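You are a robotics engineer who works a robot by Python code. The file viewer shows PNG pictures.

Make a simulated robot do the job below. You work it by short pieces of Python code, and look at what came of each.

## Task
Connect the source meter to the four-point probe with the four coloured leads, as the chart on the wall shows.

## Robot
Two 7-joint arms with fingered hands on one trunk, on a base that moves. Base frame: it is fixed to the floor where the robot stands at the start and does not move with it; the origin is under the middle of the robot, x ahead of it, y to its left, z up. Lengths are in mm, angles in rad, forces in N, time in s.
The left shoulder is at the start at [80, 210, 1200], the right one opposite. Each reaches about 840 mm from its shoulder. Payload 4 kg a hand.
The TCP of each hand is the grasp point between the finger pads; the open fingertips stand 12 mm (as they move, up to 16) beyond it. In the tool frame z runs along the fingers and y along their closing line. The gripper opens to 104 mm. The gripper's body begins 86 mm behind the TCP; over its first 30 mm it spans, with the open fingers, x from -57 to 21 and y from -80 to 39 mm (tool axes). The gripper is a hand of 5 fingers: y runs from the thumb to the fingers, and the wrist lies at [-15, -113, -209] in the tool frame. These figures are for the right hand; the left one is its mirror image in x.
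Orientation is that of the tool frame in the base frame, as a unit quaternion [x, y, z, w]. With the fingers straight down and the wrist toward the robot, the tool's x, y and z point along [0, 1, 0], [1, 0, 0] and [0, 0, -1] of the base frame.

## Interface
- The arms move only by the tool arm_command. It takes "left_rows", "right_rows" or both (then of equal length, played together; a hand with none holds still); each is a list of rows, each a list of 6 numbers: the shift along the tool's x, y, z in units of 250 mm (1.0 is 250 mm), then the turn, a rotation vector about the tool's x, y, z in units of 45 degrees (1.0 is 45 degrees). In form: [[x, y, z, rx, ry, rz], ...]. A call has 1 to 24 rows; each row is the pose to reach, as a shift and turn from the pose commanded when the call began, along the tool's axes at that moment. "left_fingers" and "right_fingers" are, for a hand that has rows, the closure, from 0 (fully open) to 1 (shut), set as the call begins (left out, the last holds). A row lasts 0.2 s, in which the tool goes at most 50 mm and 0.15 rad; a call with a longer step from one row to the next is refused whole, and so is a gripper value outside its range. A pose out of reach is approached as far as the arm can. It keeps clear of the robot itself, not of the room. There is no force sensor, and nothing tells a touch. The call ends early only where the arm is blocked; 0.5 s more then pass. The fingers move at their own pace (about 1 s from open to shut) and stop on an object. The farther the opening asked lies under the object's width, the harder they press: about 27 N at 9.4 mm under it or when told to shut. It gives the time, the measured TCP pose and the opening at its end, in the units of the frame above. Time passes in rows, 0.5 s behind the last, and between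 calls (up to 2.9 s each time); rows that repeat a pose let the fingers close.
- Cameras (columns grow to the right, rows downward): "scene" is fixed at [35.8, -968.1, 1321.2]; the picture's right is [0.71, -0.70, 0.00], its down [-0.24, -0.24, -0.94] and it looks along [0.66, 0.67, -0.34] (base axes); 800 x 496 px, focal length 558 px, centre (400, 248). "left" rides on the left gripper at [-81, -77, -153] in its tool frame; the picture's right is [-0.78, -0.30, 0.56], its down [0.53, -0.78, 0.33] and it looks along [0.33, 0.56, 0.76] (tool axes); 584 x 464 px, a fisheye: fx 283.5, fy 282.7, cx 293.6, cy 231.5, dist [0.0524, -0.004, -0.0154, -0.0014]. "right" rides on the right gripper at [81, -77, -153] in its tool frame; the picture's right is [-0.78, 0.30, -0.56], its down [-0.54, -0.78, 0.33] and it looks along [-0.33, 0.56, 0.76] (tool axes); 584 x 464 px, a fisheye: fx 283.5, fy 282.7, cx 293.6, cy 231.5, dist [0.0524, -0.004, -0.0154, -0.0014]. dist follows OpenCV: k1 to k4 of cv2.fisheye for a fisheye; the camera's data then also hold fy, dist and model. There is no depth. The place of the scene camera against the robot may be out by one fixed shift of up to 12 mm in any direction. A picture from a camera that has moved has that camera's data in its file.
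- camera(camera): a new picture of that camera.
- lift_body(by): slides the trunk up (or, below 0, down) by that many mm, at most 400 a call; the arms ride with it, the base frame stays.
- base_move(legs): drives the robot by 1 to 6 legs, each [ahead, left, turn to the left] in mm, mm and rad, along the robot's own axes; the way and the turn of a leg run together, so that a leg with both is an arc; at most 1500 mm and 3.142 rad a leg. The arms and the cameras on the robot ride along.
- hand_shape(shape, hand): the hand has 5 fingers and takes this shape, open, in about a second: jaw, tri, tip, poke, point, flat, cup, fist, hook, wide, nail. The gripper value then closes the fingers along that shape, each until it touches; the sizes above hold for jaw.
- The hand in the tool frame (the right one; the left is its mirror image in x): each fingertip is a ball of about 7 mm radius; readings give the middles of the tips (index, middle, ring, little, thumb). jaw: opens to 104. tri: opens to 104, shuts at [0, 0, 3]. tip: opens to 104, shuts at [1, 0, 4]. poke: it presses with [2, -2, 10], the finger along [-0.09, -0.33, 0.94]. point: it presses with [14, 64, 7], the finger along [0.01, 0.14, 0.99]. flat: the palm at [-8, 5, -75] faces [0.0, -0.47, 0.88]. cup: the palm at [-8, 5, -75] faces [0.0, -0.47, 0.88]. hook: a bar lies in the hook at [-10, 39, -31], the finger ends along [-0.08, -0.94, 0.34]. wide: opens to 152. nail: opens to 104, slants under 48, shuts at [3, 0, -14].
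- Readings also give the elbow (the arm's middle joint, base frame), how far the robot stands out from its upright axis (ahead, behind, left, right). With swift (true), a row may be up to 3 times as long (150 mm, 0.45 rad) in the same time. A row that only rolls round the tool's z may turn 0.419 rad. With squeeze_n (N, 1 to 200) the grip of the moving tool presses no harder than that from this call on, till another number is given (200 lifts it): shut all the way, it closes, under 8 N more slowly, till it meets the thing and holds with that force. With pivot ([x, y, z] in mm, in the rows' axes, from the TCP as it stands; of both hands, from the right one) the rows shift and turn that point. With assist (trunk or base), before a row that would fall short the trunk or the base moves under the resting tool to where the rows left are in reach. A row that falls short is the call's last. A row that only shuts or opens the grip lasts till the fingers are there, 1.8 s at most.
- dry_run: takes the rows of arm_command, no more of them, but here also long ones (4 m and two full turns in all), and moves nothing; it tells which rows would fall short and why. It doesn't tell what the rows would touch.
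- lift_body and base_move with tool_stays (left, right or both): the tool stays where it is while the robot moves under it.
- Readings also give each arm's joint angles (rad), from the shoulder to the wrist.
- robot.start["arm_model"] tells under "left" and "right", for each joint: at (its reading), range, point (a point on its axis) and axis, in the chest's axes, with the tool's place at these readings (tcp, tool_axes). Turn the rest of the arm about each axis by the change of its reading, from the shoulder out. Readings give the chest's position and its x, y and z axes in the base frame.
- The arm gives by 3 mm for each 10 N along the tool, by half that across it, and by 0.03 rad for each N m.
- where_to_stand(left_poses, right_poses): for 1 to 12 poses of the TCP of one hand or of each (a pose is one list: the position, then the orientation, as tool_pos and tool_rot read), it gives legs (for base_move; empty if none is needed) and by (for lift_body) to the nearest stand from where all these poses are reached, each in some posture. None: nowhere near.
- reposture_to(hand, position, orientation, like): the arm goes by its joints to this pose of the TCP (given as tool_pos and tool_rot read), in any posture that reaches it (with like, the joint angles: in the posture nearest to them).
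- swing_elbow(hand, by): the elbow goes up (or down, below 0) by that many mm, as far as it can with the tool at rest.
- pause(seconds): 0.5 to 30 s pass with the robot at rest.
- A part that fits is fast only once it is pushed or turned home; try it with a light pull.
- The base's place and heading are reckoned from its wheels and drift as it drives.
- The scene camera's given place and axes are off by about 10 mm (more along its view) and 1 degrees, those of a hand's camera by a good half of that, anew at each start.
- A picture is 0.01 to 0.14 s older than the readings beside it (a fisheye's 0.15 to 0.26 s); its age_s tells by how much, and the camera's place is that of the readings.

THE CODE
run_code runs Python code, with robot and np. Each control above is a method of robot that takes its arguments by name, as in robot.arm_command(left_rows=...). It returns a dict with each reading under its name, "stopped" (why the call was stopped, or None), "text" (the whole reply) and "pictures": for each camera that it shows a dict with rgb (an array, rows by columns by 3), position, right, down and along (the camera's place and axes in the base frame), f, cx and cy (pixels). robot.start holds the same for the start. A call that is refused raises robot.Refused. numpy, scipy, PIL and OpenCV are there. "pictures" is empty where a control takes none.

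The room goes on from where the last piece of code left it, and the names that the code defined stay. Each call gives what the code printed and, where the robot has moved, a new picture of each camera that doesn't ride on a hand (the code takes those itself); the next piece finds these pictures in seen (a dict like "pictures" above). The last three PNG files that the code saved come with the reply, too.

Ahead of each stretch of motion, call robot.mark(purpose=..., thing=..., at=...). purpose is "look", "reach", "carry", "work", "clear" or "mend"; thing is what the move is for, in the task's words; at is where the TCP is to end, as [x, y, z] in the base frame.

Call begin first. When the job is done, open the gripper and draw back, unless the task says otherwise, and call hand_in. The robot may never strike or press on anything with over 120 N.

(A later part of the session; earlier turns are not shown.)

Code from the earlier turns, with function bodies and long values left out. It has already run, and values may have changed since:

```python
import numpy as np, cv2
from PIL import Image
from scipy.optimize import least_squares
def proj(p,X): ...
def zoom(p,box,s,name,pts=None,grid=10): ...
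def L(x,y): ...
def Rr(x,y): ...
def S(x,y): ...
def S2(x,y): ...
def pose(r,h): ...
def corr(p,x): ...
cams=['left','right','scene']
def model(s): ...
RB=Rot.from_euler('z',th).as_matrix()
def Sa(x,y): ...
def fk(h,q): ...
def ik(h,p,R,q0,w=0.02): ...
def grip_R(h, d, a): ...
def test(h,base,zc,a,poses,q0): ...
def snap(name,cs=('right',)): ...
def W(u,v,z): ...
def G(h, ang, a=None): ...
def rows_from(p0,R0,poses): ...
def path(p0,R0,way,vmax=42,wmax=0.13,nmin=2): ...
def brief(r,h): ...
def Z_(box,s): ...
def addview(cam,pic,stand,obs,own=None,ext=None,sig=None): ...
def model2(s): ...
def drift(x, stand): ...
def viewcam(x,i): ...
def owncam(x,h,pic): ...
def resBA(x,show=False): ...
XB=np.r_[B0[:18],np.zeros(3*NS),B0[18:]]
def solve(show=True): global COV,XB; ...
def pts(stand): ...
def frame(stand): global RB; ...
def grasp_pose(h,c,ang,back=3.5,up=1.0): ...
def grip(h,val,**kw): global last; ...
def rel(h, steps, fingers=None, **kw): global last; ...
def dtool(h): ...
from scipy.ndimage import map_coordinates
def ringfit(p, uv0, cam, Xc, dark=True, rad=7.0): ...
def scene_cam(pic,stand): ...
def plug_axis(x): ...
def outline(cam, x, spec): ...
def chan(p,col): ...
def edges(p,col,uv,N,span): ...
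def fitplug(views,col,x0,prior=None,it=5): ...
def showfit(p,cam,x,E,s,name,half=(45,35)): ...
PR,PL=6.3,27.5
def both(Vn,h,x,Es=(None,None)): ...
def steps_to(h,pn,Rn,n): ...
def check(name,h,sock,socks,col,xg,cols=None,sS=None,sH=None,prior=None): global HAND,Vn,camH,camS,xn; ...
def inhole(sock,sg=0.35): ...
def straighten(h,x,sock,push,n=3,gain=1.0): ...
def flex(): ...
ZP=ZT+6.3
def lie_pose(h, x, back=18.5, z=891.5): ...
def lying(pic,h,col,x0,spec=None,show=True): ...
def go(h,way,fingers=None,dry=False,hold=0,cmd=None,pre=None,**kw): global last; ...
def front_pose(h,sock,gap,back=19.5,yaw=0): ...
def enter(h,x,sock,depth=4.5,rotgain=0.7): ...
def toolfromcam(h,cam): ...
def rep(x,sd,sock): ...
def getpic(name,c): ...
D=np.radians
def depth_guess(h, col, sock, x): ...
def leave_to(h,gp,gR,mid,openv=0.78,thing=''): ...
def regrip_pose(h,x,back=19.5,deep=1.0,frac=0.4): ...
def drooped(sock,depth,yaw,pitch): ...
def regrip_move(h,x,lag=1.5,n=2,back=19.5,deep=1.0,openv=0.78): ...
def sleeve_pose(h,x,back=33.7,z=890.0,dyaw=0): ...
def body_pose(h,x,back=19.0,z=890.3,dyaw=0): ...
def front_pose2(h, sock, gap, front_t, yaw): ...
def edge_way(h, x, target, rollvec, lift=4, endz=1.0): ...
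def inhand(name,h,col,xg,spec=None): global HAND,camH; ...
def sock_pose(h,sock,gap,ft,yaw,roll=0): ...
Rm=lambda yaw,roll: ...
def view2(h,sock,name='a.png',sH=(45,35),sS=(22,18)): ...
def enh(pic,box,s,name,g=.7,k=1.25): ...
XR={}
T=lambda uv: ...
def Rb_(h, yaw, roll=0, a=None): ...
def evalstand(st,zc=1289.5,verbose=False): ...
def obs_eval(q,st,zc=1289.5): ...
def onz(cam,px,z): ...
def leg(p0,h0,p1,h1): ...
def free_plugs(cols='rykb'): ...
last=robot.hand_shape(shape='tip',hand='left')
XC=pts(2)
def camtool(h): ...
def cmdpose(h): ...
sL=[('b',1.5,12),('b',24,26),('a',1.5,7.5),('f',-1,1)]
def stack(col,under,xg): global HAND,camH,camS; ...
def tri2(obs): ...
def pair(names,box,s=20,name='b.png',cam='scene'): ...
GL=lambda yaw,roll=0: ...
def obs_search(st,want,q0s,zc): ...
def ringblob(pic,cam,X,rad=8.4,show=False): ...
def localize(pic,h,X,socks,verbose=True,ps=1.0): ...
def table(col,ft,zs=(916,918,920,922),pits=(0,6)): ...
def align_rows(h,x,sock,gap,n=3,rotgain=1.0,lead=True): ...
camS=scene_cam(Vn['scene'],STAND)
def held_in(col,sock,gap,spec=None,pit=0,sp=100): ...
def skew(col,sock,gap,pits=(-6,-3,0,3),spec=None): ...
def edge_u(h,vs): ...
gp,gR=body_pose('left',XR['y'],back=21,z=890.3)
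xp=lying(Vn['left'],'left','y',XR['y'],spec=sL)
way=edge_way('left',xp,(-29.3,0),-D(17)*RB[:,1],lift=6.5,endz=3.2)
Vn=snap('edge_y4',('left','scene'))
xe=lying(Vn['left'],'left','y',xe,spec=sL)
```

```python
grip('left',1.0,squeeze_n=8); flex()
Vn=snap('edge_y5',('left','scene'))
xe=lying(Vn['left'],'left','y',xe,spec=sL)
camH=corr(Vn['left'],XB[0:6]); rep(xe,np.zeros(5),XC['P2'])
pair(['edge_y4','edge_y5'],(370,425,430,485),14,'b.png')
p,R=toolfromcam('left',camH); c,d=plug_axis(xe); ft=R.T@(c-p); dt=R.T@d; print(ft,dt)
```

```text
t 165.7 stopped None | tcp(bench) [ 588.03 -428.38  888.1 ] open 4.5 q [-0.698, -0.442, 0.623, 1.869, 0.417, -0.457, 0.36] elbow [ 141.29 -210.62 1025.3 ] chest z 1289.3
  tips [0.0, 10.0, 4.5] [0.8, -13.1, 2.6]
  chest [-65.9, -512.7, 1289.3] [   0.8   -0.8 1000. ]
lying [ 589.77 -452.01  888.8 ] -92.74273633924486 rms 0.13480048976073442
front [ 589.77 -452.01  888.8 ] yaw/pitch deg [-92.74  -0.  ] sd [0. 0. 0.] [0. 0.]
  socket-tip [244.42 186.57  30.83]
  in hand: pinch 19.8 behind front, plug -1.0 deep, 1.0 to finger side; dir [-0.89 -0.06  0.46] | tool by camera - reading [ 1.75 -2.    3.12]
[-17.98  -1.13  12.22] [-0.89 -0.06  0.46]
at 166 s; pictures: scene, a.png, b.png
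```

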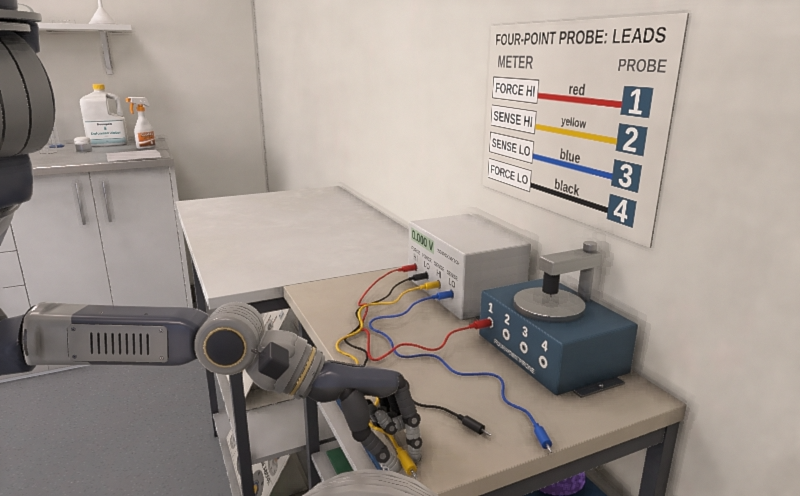

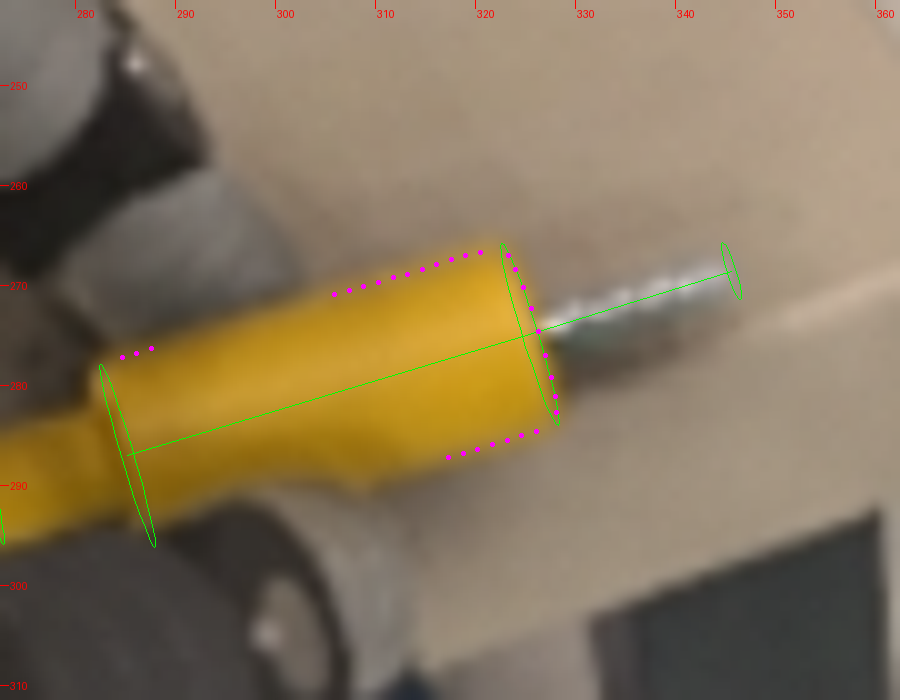

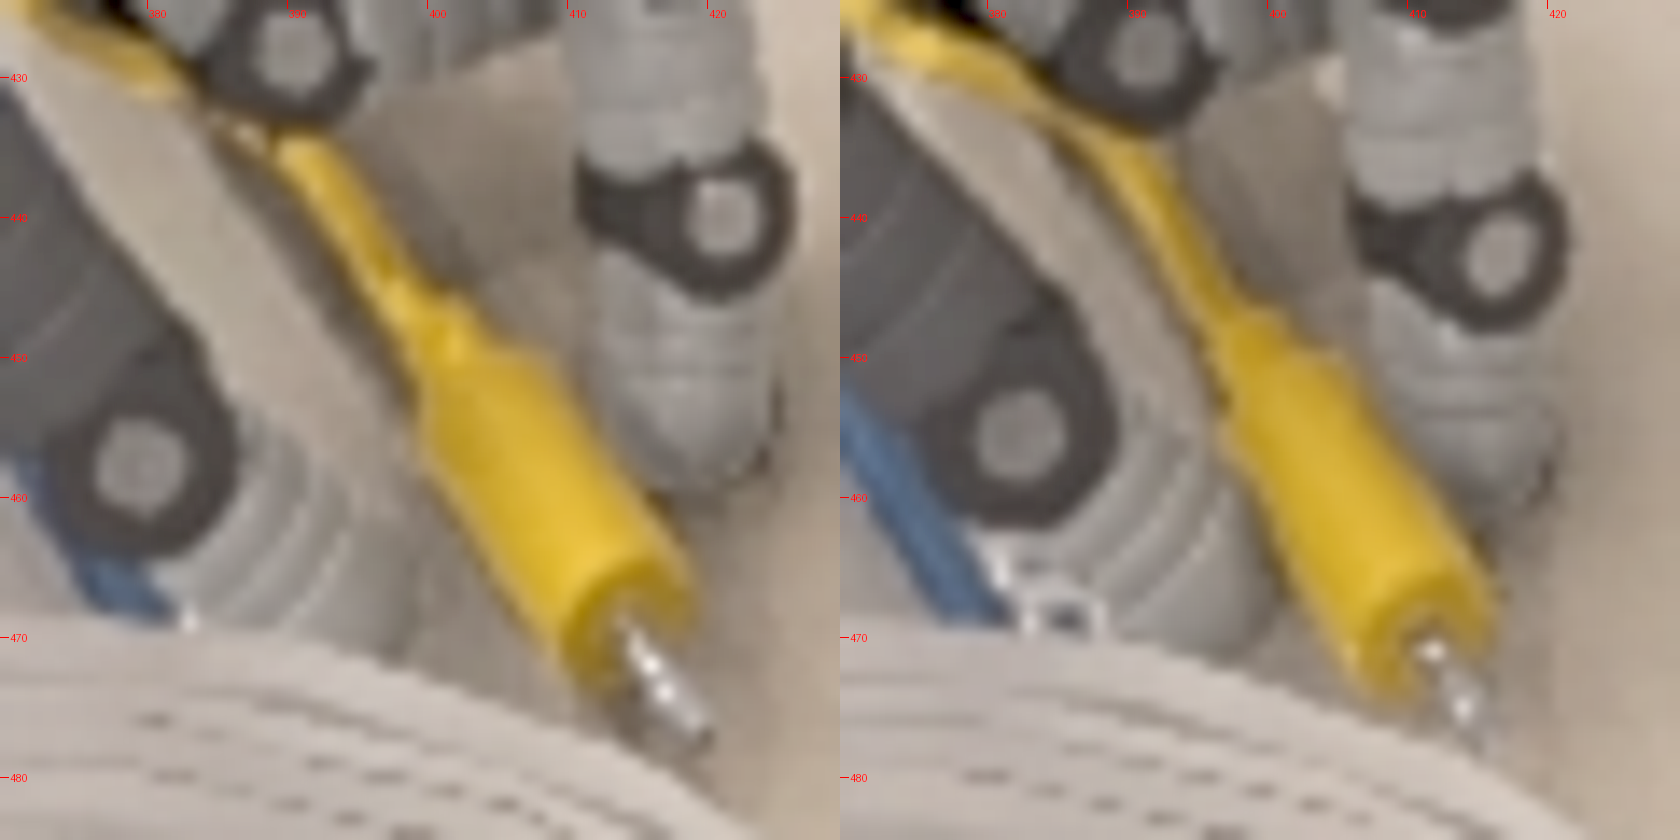

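```python
tp,tR=sock_pose('left','P2',12,ft,D(2.5),D(4)); tp=tp+RB@[-2,2,0]; print(tp@RB)
p,R=cmdpose('left')
way=[(p+RB@[1,1,14],GL(-89,16)),(p+RB@[25,12,40],GL(-80,11)),(W(700,-375,958),GL(-45,5)),(W(762,-308,950),GL(-10,4)),(tp+RB@[-3,-4,14],GL(1,4)),(tp,tR)]
go('left',way,dry=True,vmax=32,wmax=.125)
robot.mark(purpose='carry',thing='yellow lead to probe socket 2',at=list(tp))
go('left',way,vmax=32,wmax=.125,cmd=(p,R)); flex()
Vn=snap('pre_y2',('left','scene'))
Image.fromarray(Vn['left']['rgb']).resize((1168,928),Image.BICUBIC).save('b.png')
camH,ob=localize(Vn['left'],'left',XC,['P2','P3'],ps=1.5); table('y',ft,zs=(917,919,921,923))
def senh(sock,name='a.png'):
    u=proj(camS,XC[sock]).astype(int); enh(Vn['scene'],(u[0]-37,u[1]-14,u[0]+11,u[1]+18),32,name,g=.55,k=1.2)
senh('P2'); print(XC['P2']@RB)
```

```text
[ 783.88 -277.41  921.98]
15 every row is in reach
left fingertips at the last pose, as now bent (base frame): [[652.0, -517.0, 919.0], [614.0, -523.0, 964.0], [595.0, -520.0, 963.0], [583.0, -516.0, 963.0], [644.0, -538.0, 919.0]]
t 169.2 stopped None | tcp(bench) [ 784.75 -274.65  920.3 ] open 6.7 q [-0.335, 0.684, 0.721, 1.117, -1.178, -1.236, 1.805] elbow [ 379.8  -427.88 1047.6 ] chest z 1289.8
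  tips [0.0, 10.0, 4.5] [-0.8, -12.9, 2.9]
  rows 15 err [ 0.86  2.76 -1.68] [-0.13  0.15 -0.13]
  chest [-65.4, -514.1, 1289.8] [   1.8   -1.6 1000. ]
  area 132.38888888888889 123.42637294222368 shift [-3.8  -0.11]
  area 175.2777777777778 165.72309193526598 shift [-4.15  0.07]
cam shift [ 2.23 -0.79 -0.21] [-0.01  0.04 -0.01] res px [ 0.02  0.04  0.02 -0.04]
tool [ 787.66 -275.38  920.82] prior front [ 809.3  -275.43  918.43]
917 0 [ 809.8 -272.8  917. ] yaw 1.7 cost 4.3 tip [ 823.7 -272.4  917. ] scene tip [497.7 334.7] front [490.1 336.6] rear [475.  340.5] sleeve [469.7 341.9] tool [-1.   1.6  5. ]
917 6 [ 810.4 -272.8  917. ] yaw -1.9 cost 4.7 tip [ 824.3 -273.3  918.5] scene tip [498.4 334. ] front [490.5 336.5] rear [474.8 341.6] sleeve [469.2 343.4] tool [-0.7  2.6  7.2]
919 0 [ 809.5 -273.8  919. ] yaw 2.1 cost 2.1 tip [ 823.5 -273.3  919. ] scene tip [498.  333.8] front [490.5 335.8] rear [475.4 339.7] sleeve [470.1 341.1] tool [-1.7  0.6  3. ]
919 6 [ 810.2 -273.9  919. ] yaw -1.6 cost 1.9 tip [ 824.1 -274.3  920.5] scene tip [498.7 333.1] front [490.8 335.7] rear [475.1 340.8] sleeve [469.6 342.6] tool [-1.4  1.6  5.2]
921 0 [ 809.2 -274.9  921. ] yaw 2.4 cost 1.7 tip [ 823.2 -274.3  921. ] scene tip [498.3 332.9] front [490.8 334.9] rear [475.8 339. ] sleeve [470.5 340.4] tool [-2.4 -0.4  1. ]
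921 6 [ 809.9 -274.9  921. ] yaw -1.3 cost 0.8 tip [ 823.8 -275.3  922.5] scene tip [499.  332.3] front [491.2 334.9] rear [475.5 340. ] sleeve [470.  341.8] tool [-2.1  0.6  3.2]
923 0 [ 809.  -275.9  923. ] yaw 2.9 cost 4.1 tip [ 823.  -275.2  923. ] scene tip [498.5 332.1] front [491.1 334.1] rear [476.1 338.2] sleeve [470.9 339.6] tool [-3.1 -1.5 -0.9]
923 6 [ 809.6 -276.   923. ] yaw -1.0 cost 2.2 tip [ 823.6 -276.2  924.5] scene tip [499.3 331.4] front [491.5 334. ] rear [475.8 339.2] sleeve [470.3 341.1] tool [-2.8 -0.4  1.3]
[ 833.53 -279.43  919.63]
at 169 s; pictures: scene, b.png, a.png
```

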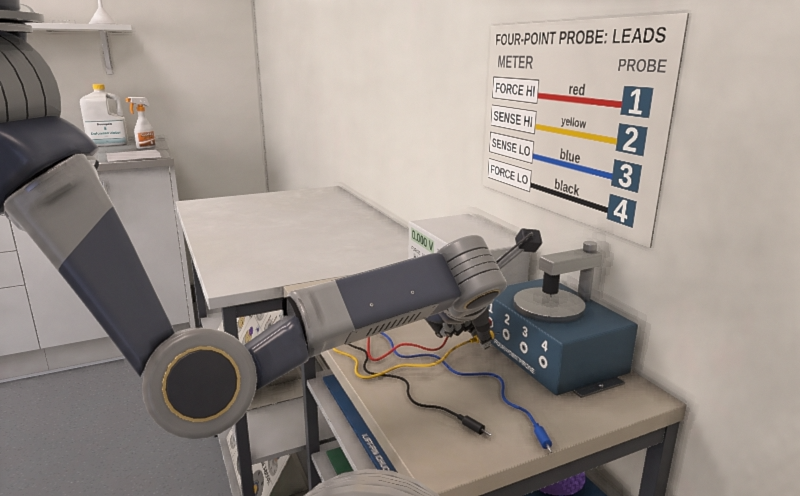

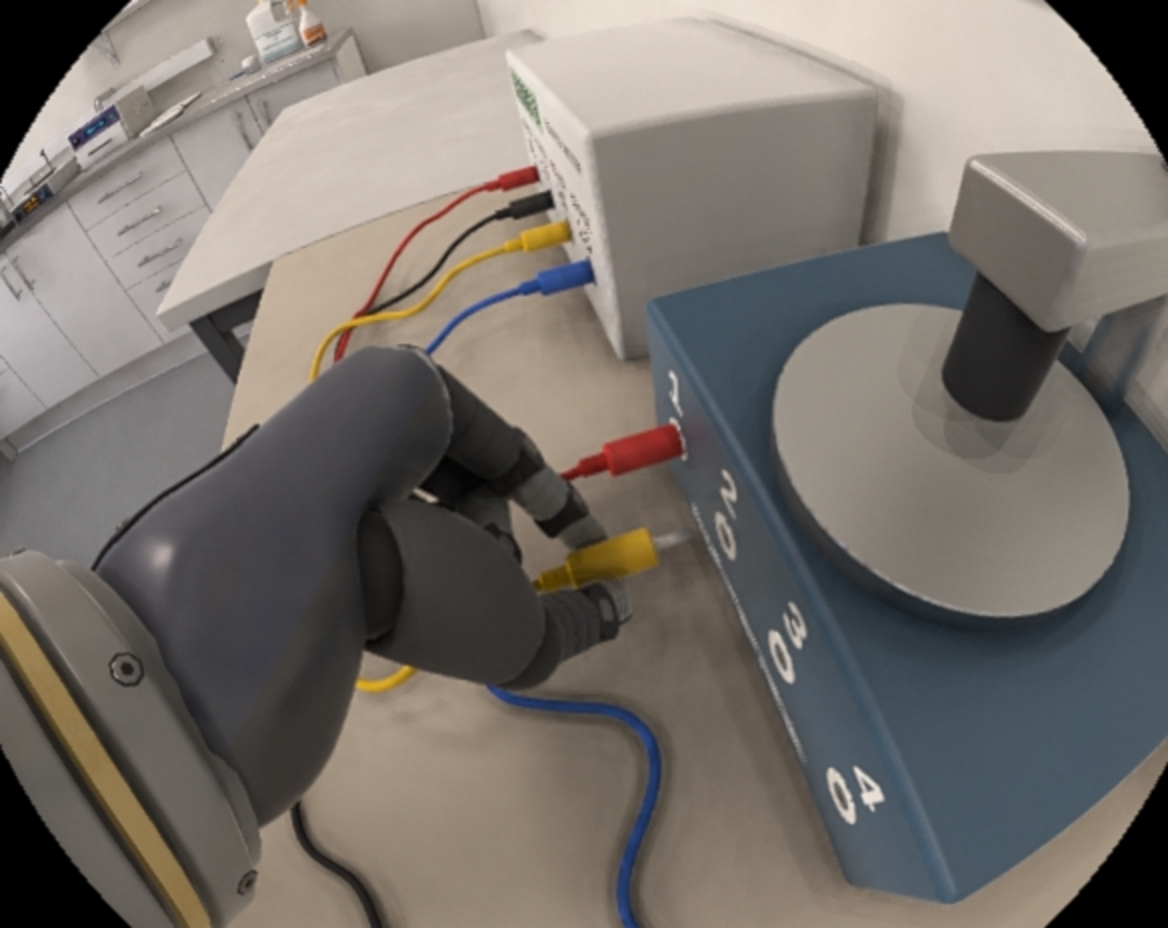

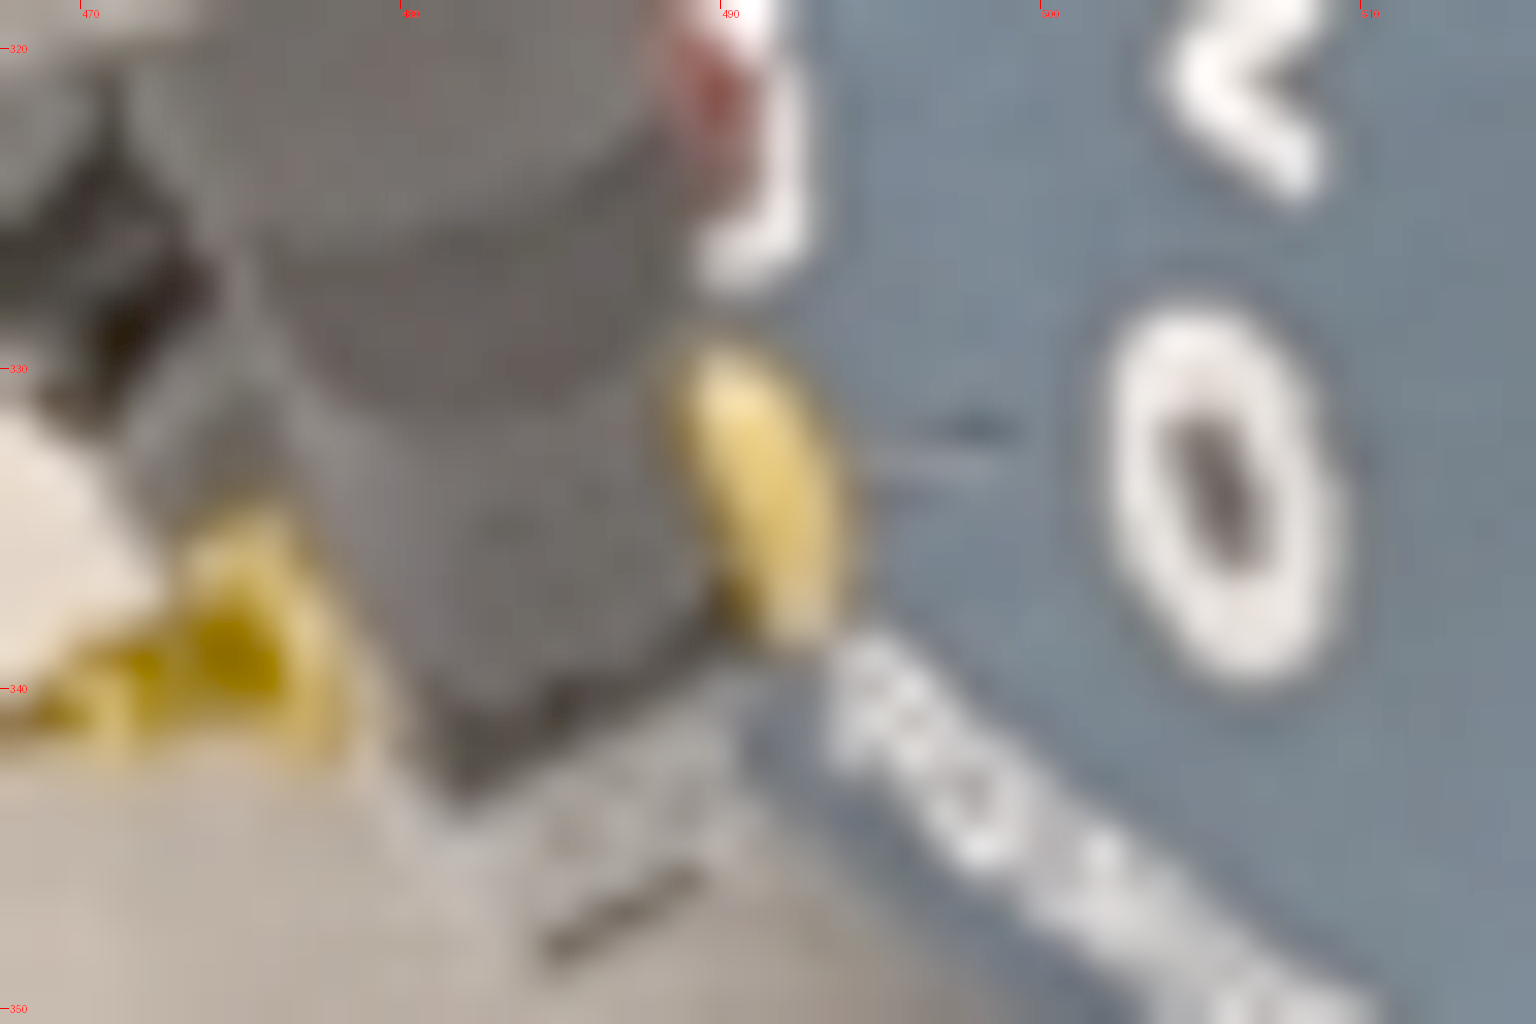

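```python
def chan(p,col):
    I=p['rgb'].astype(float); r,g,b=I[...,0],I[...,1],I[...,2]
    return {'b':b-r,'r':r-g,'y':(r+g)/2-b,'k':-(r+g+b)/3,'w':(0.3*r+0.59*g+0.11*b)}[col]
def contour_fit(x0,colS,arc=(-1.45,1.45),n=13):
    # half-level contour of the front rim in the scene picture; returns the picture shift and a swelling term
    C=chan(Vn['scene'],colS); c,d=plug_axis(x0); w=camS['position']-c; wp=w-(w@d)*d; e1=wp/np.linalg.norm(wp); e2=np.cross(d,e1); rows=[]
    for a in np.linspace(*arc,n):
        P=lambda a:proj(camS,c+PR*(np.cos(a)*e1+np.sin(a)*e2)); u=P(a); t=P(a+.01)-P(a-.01); N=np.array([t[1],-t[0]]); N/=np.linalg.norm(N)
        if N@(u-proj(camS,c))<0: N=-N
        s=np.arange(-2,2.51,.05); pr=map_coordinates(C,(u+s[:,None]*N).T[::-1],order=3); g=-np.gradient(pr); k=np.argmax(g); m=g>g[k]*.5
        rows.append((a,N[0],N[1],(s[m]*g[m]).sum()/g[m].sum(),g[k]*20))
    rows=np.array(rows); print(rows.round(2).T); 
    sol=np.linalg.lstsq(np.vstack([np.c_[rows[:,1:3],np.ones(n)],[[0,0,1.]]]),np.r_[rows[:,3],0.2],rcond=None)[0]; print('front in scene',proj(camS,c)+sol[:2],'swell',sol[2])
contour_fit(np.array([809.4,-275.5,922,D(1),D(2)]),'w'); contour_fit(np.array([809.4,-275.5,922,D(1),D(2)]),'y')
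print('ring',ringblob(Vn['scene'],camS,XC['P2'])-proj(camS,XC['P2']),ringblob(Vn['scene'],camS,XC['P3'])-proj(camS,XC['P3']))
```

```text
[[-1.45 -1.21 -0.97 -0.72 -0.48 -0.24  0.    0.24  0.48  0.72  0.97  1.21  1.45]
 [-0.06  0.34  0.6   0.75  0.85  0.91  0.96  0.98  1.    0.99  0.94  0.8   0.48]
 [-1.   -0.94 -0.8  -0.66 -0.53 -0.41 -0.3  -0.18 -0.04  0.13  0.34  0.6   0.88]
 [ 0.6   0.44  0.37  0.37  0.23  0.25  0.28  0.17  0.04  0.03  0.1  -0.04 -0.02]
 [57.32 71.17 72.47 61.27 58.28 43.75 51.65 48.88 36.38 45.32 46.05 30.81 38.4 ]]
front in scene [490.98 334.23] swell 0.2609997877203468
[[-1.45 -1.21 -0.97 -0.72 -0.48 -0.24  0.    0.24  0.48  0.72  0.97  1.21  1.45]
 [-0.06  0.34  0.6   0.75  0.85  0.91  0.96  0.98  1.    0.99  0.94  0.8   0.48]
 [-1.   -0.94 -0.8  -0.66 -0.53 -0.41 -0.3  -0.18 -0.04  0.13  0.34  0.6   0.88]
 [ 0.41  0.57  0.58  0.53  0.44  0.37  0.3   0.3   0.28  0.27  0.2  -0.05 -0.29]
 [27.86 32.13 37.22 39.25 40.14 39.   38.12 38.14 35.04 30.87 25.46 21.82 22.32]]
front in scene [491.3  334.08] swell 0.0923741270586901
ring [-0.16 -0.03] [-0.06  0.02]
at 169 s; pictures: none, as the robot has not moved
```

```python
xn=np.array([809.35,-275.6,922.3,D(1.1),D(2.5)])
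robot.mark(purpose='carry',thing='yellow lead into probe socket 2',at=list(pose(last,'left')[0]+RB@[14,-4,-3]))
enter('left',xn,'P2',depth=4,rotgain=.7)
Vn=snap('in_y2',('left','scene'))
camH,ob=localize(Vn['left'],'left',XC,['P3','P4'],ps=1.5); print(proj(camH,XC['P2'])); skew('y','P2',12,pits=(-3,0,3,6))
view2('left','P2','b.png'); senh('P2')
```

```text
align [14.15 -3.62 -2.19] [ 0.    1.75 -0.77]
t 170.5 stopped None | tcp(bench) [ 798.19 -277.49  918.3 ] open 6.4 q [-0.295, 0.74, 0.703, 1.019, -1.206, -1.234, 1.812] elbow [ 395.66 -431.56 1056.6 ] chest z 1289.8
  tips [0.0, 10.0, 4.5] [-0.8, -12.9, 2.9]
  moved [13.44 -2.84 -2.  ]
  chest [-65.6, -514.0, 1289.8] [   1.7   -1.5 1000. ]
  area 94.91666666666667 108.99792617213097 shift [-3.43 -2.  ]
  area 92.1111111111111 130.9974702968757 shift [-3.38 -1.83]
cam shift [ 1.37 -1.58 -0.65] [-0.01  0.04  0.01] res px [ 0.09  0.02 -0.05 -0.01]
[341.32 265.56]
-3 [ 821.5 -279.8  920.3] yaw 4.4 cost 8.6 scene front [499.4 335.2] rear [484.9 338.6] sleeve [479.9 339.8] tool [-3.1 -1.6 -1.8]
0 [ 821.9 -279.5  919.7] yaw 2.5 cost 6.2 scene front [499.4 335.4] rear [484.6 339.4] sleeve [479.3 340.8] tool [-2.7 -0.8 -0.1]
3 [ 822.3 -279.2  919.1] yaw 0.5 cost 4.4 scene front [499.5 335.6] rear [484.3 340.2] sleeve [478.9 341.8] tool [-2.4  0.1  1.5]
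6 [ 822.5 -278.9  918.5] yaw -1.4 cost 3.5 scene front [499.5 335.8] rear [483.9 340.9] sleeve [478.5 342.7] tool [-1.9  0.9  3.1]
at 170 s; pictures: scene, b.png, a.png
```

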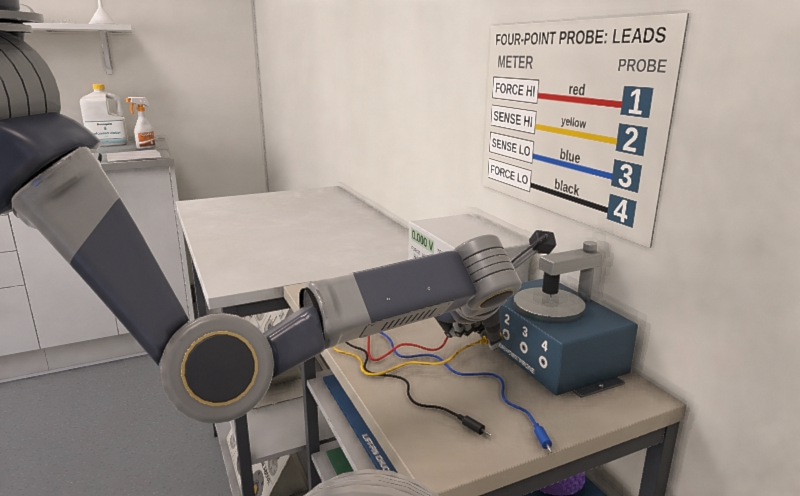

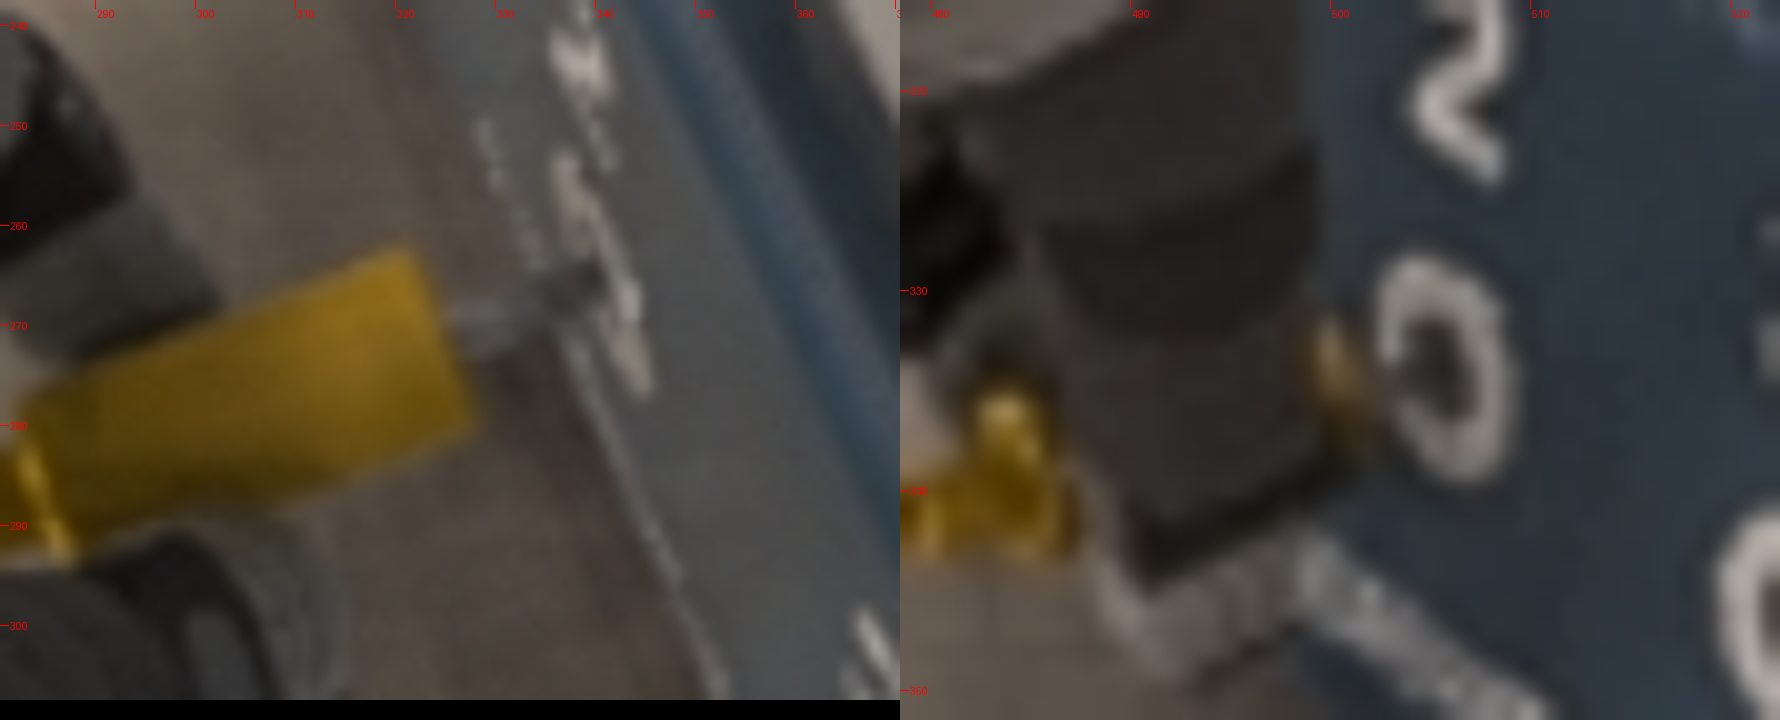

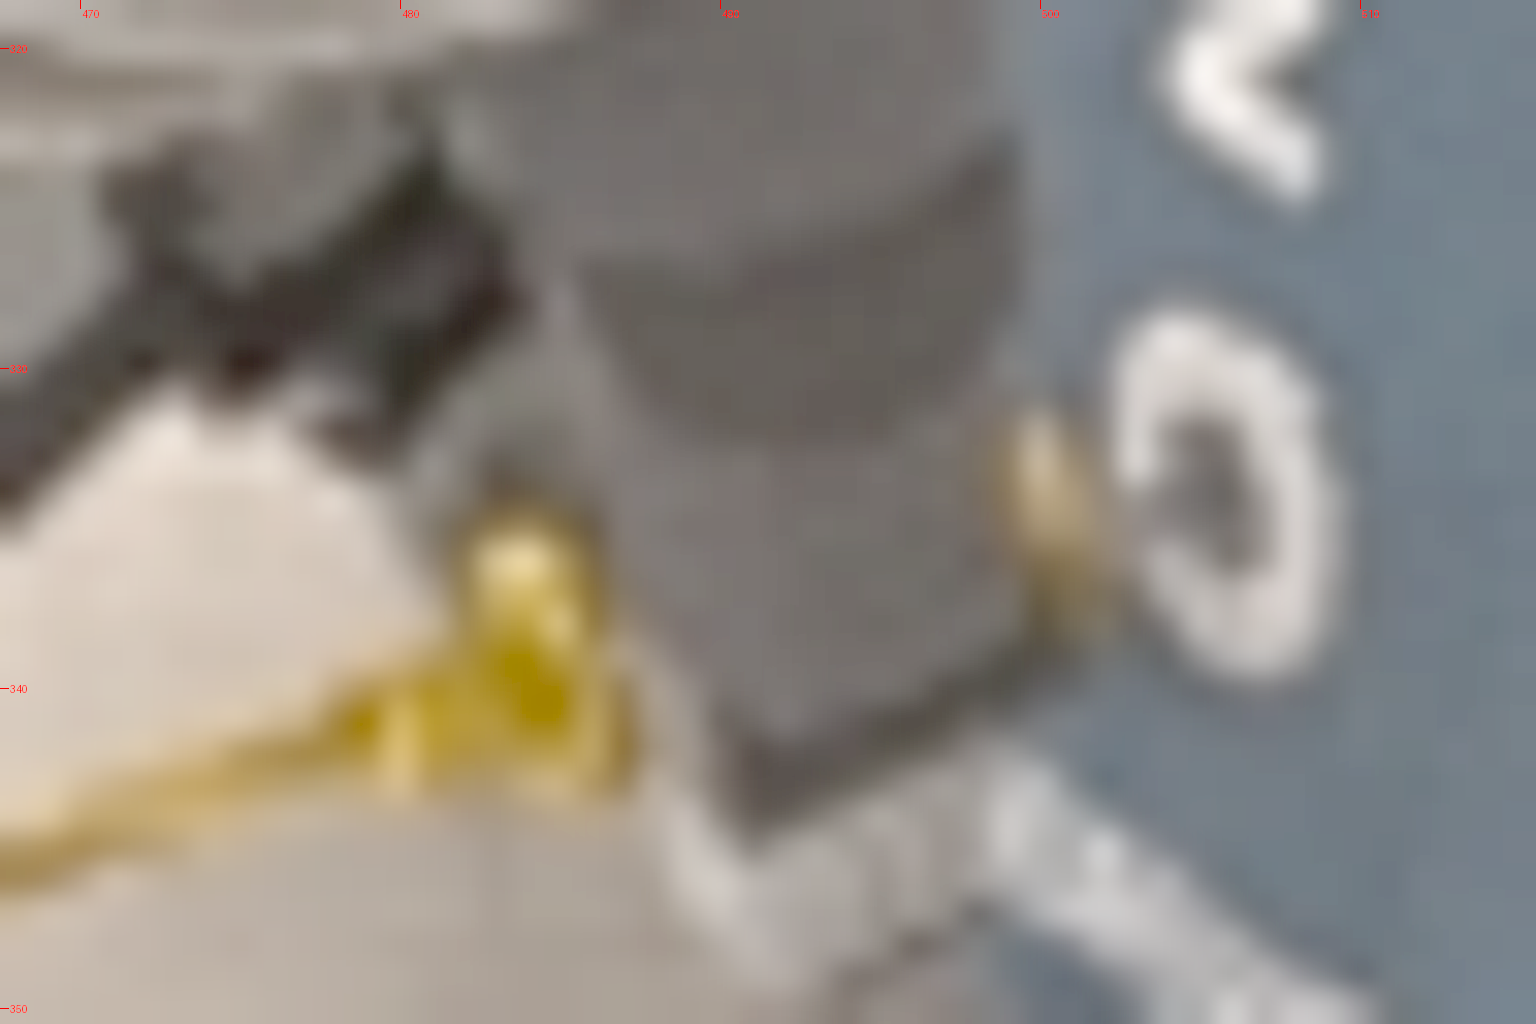

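```python
robot.mark(purpose='work',thing='yellow lead, press into probe socket 2',at=list(pose(last,'left')[0]+RB@[12,0,0]))
rel('left',[(0,0.3,0),(3.5,0.2,-0.1,0,0,D(.4)),(7.5,0,-0.2,0,0,D(.9)),(11,-0.3,-0.3,0,0,D(1.3))],fingers=1.0,squeeze_n=25); flex()
Vn=snap('push_y2',('left','scene'))
view2('left','P2','b.png'); senh('P2')
camH,ob=localize(Vn['left'],'left',XC,[]); print(proj(camH,XC['P2']))
```

```text
t 171.7 stopped None | tcp(bench) [ 805.25 -277.93  916.9 ] open 3.8 q [-0.262, 0.785, 0.691, 0.941, -1.237, -1.239, 1.854] elbow [ 406.05 -429.12 1065.2 ] chest z 1290.0
  tips [0.0, 10.0, 4.5] [2.3, -9.5, 1.9]
  moved [ 7.06 -0.45 -1.4 ]
  chest [-65.9, -513.8, 1290.0] [   1.1   -1.1 1000. ]
[332.22 272.29]
at 172 s; pictures: scene, b.png, a.png
```

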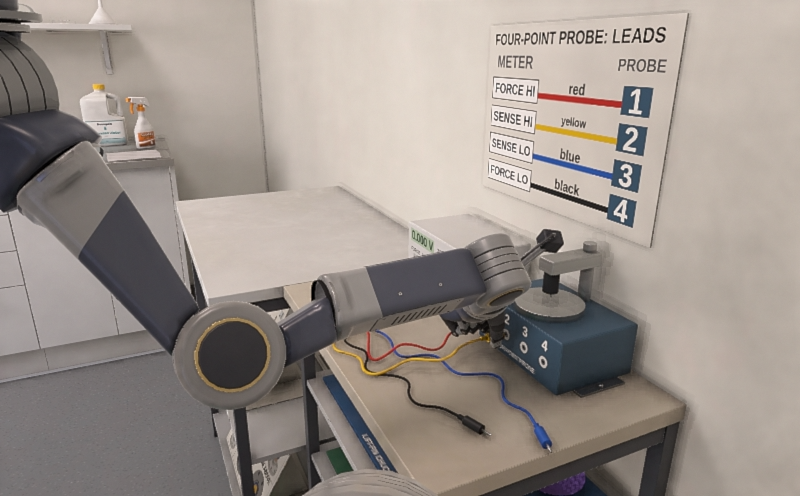

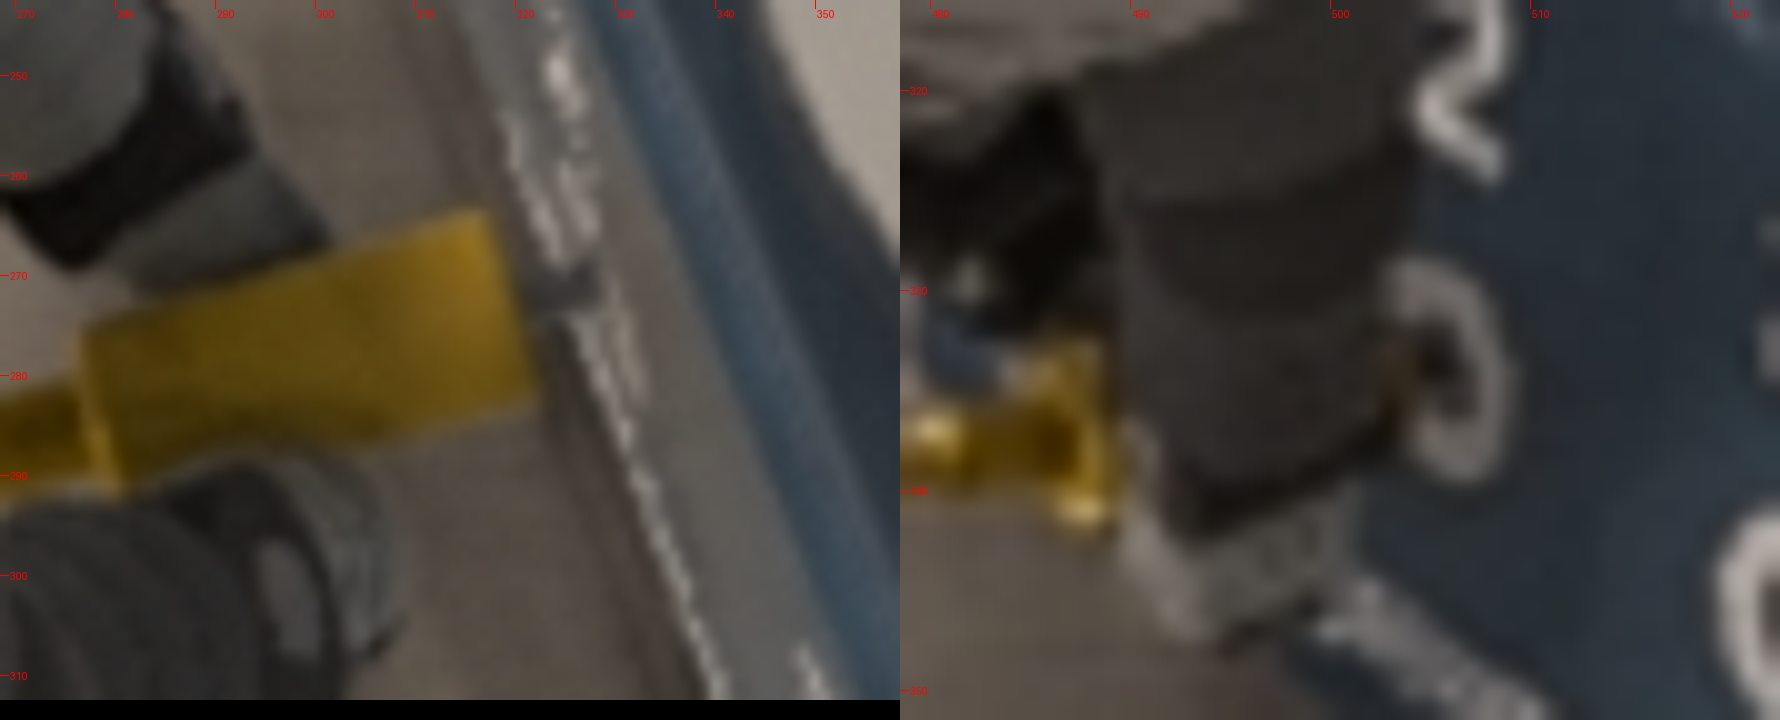

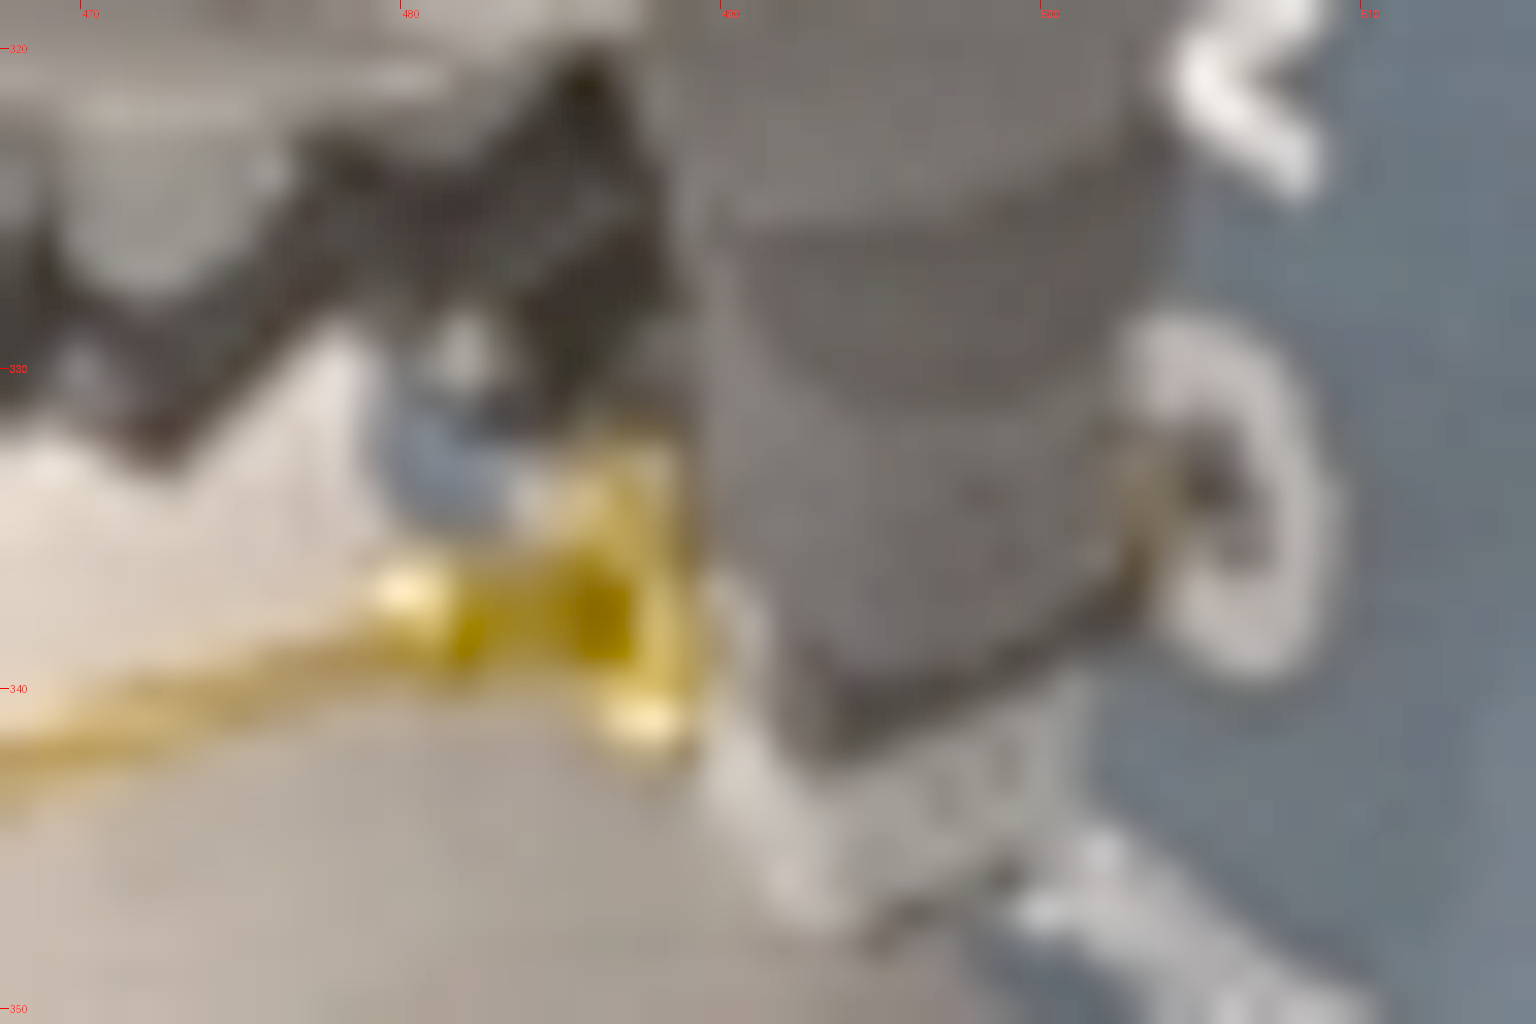

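```python
def locman(h,obs,ps=2.0):
    c=cams.index(h); q0=corr(Vn[h],XB[6*c:6*c+6])
    f=least_squares(lambda e:np.r_[e[:3]/ps,e[3:]/0.002,np.concatenate([(proj(corr(q0,e),XC[k])-np.array(u))/0.3 for k,u in obs.items()])],np.zeros(6),x_scale=[1,1,1,.003,.003,.003]); return corr(q0,f.x)
camH=locman('left',{'P2':(328.8,270.8)}); skew('y','P2',6,pits=(-6,-3,0,3))
c0=XC['P2']; print('level',proj(camS,c0-RB@[6,0,0]),proj(camS,c0-RB@[33.5,0,0]),proj(camS,c0-RB@[43,0,0]))
```

```text
-6 [ 826.8 -279.2  920.4] yaw 1.9 cost 5.6 scene front [502.1 334.2] rear [487.4 336.4] sleeve [482.2 337.2] tool [-0.4  0.1 -4. ]
-3 [ 827.2 -279.   920. ] yaw 0.0 cost 4.1 scene front [502.2 334.3] rear [487.  337.1] sleeve [481.7 338.1] tool [-0.   0.7 -2.6]
0 [ 827.5 -278.9  919.7] yaw -1.7 cost 3.7 scene front [502.3 334.4] rear [486.8 337.9] sleeve [481.3 339. ] tool [ 0.2  1.4 -1.3]
3 [ 827.6 -278.7  919.4] yaw -3.6 cost 3.6 scene front [502.2 334.6] rear [486.4 338.6] sleeve [480.8 340. ] tool [0.7 2.  0. ]
level [502.49 334.64] [487.27 338.29] [481.91 339.58]
at 172 s; pictures: none, as the robot has not moved
```

```python
rel('left',[(1,0,-1.0),(4,-0.1,-1.3),(7,-0.3,-1.3,0,0,D(.4)),(10,-0.5,-1.3,0,0,D(.8))]); flex()
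Vn=snap('push_y3',('left','scene'))
pair(['push_y2','push_y3'],(260,240,355,315),9,'a.png','left'); pair(['push_y2','push_y3'],(470,320,512,350),21,'b.png')
```

```text
t 173.0 stopped None | tcp(bench) [ 814.94 -278.29  911.9 ] open 4.1 q [-0.232, 0.817, 0.681, 0.866, -1.257, -1.236, 1.897] elbow [ 415.77 -428.08 1074.5 ] chest z 1289.9
  tips [-0.5, 7.0, 2.7] [1.5, -7.8, 0.8]
  moved [ 9.69 -0.36 -5.  ]
  chest [-65.5, -513.6, 1289.9] [   1.4   -0.9 1000. ]
at 173 s; pictures: scene, a.png, b.png
```

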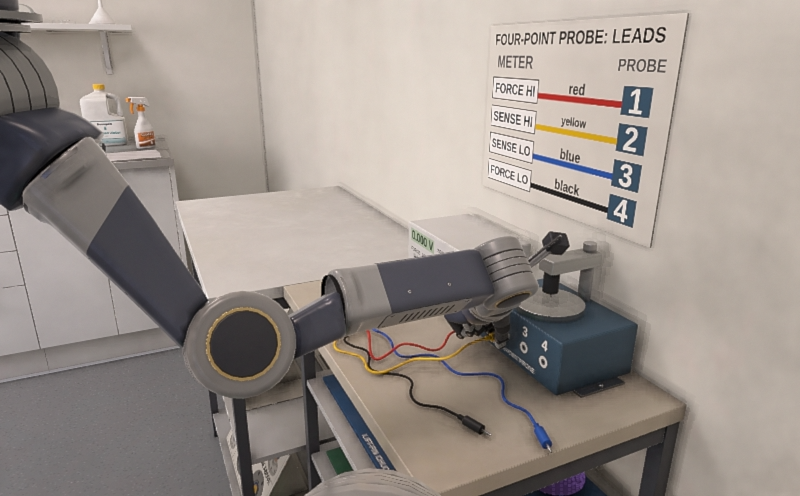

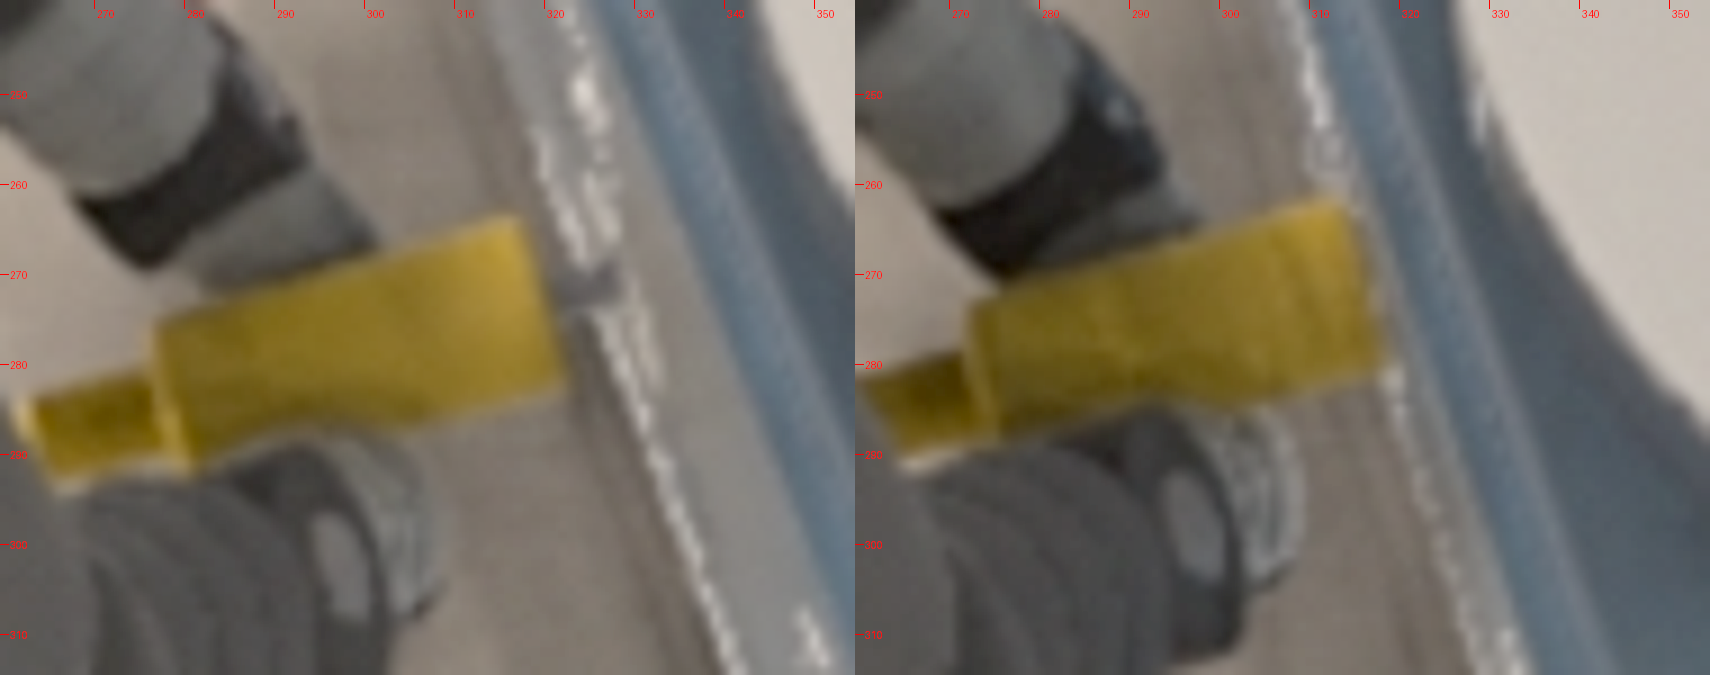

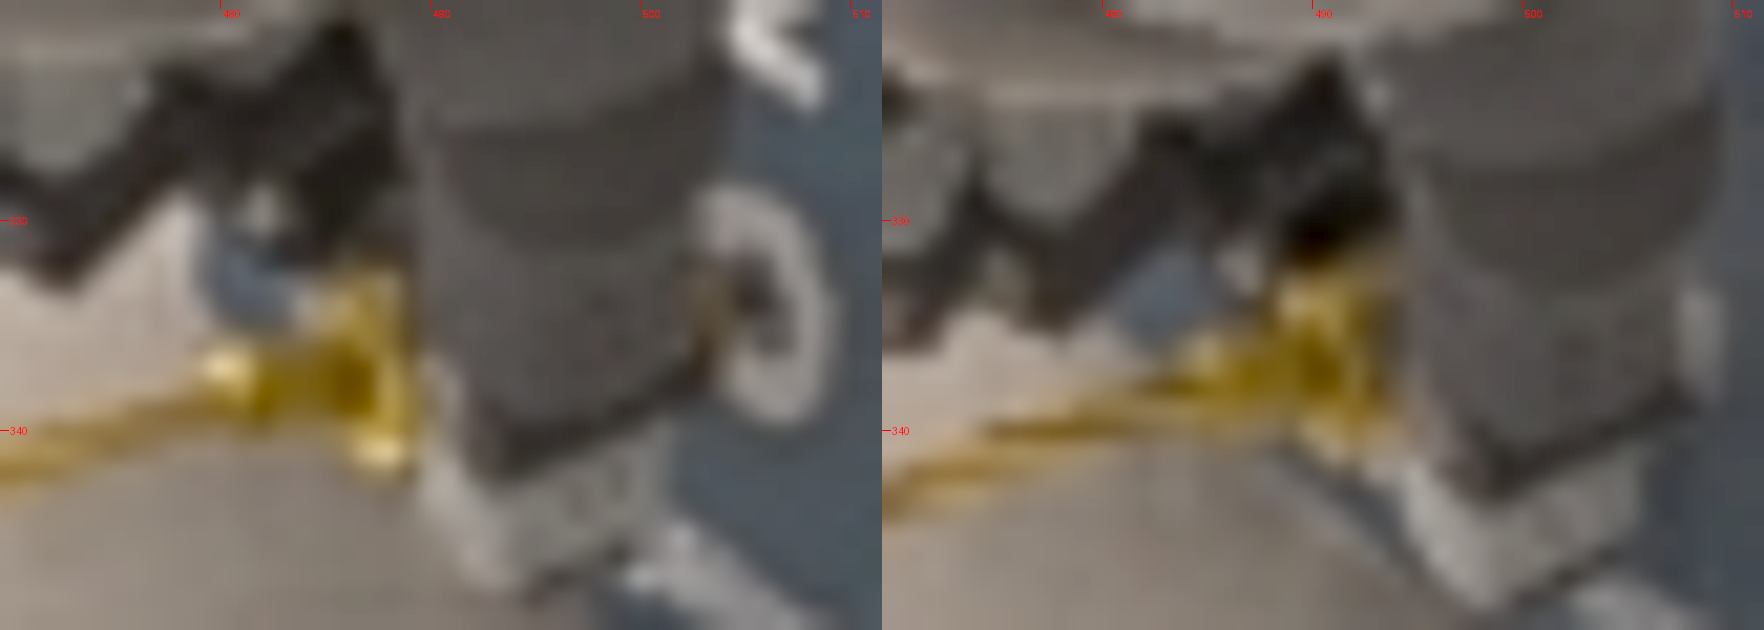

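```python
enh(Vn['left'],(298,252,338,292),22,'a.png',g=.6,k=1.3)
```

```text
at 173 s; pictures: a.png
```

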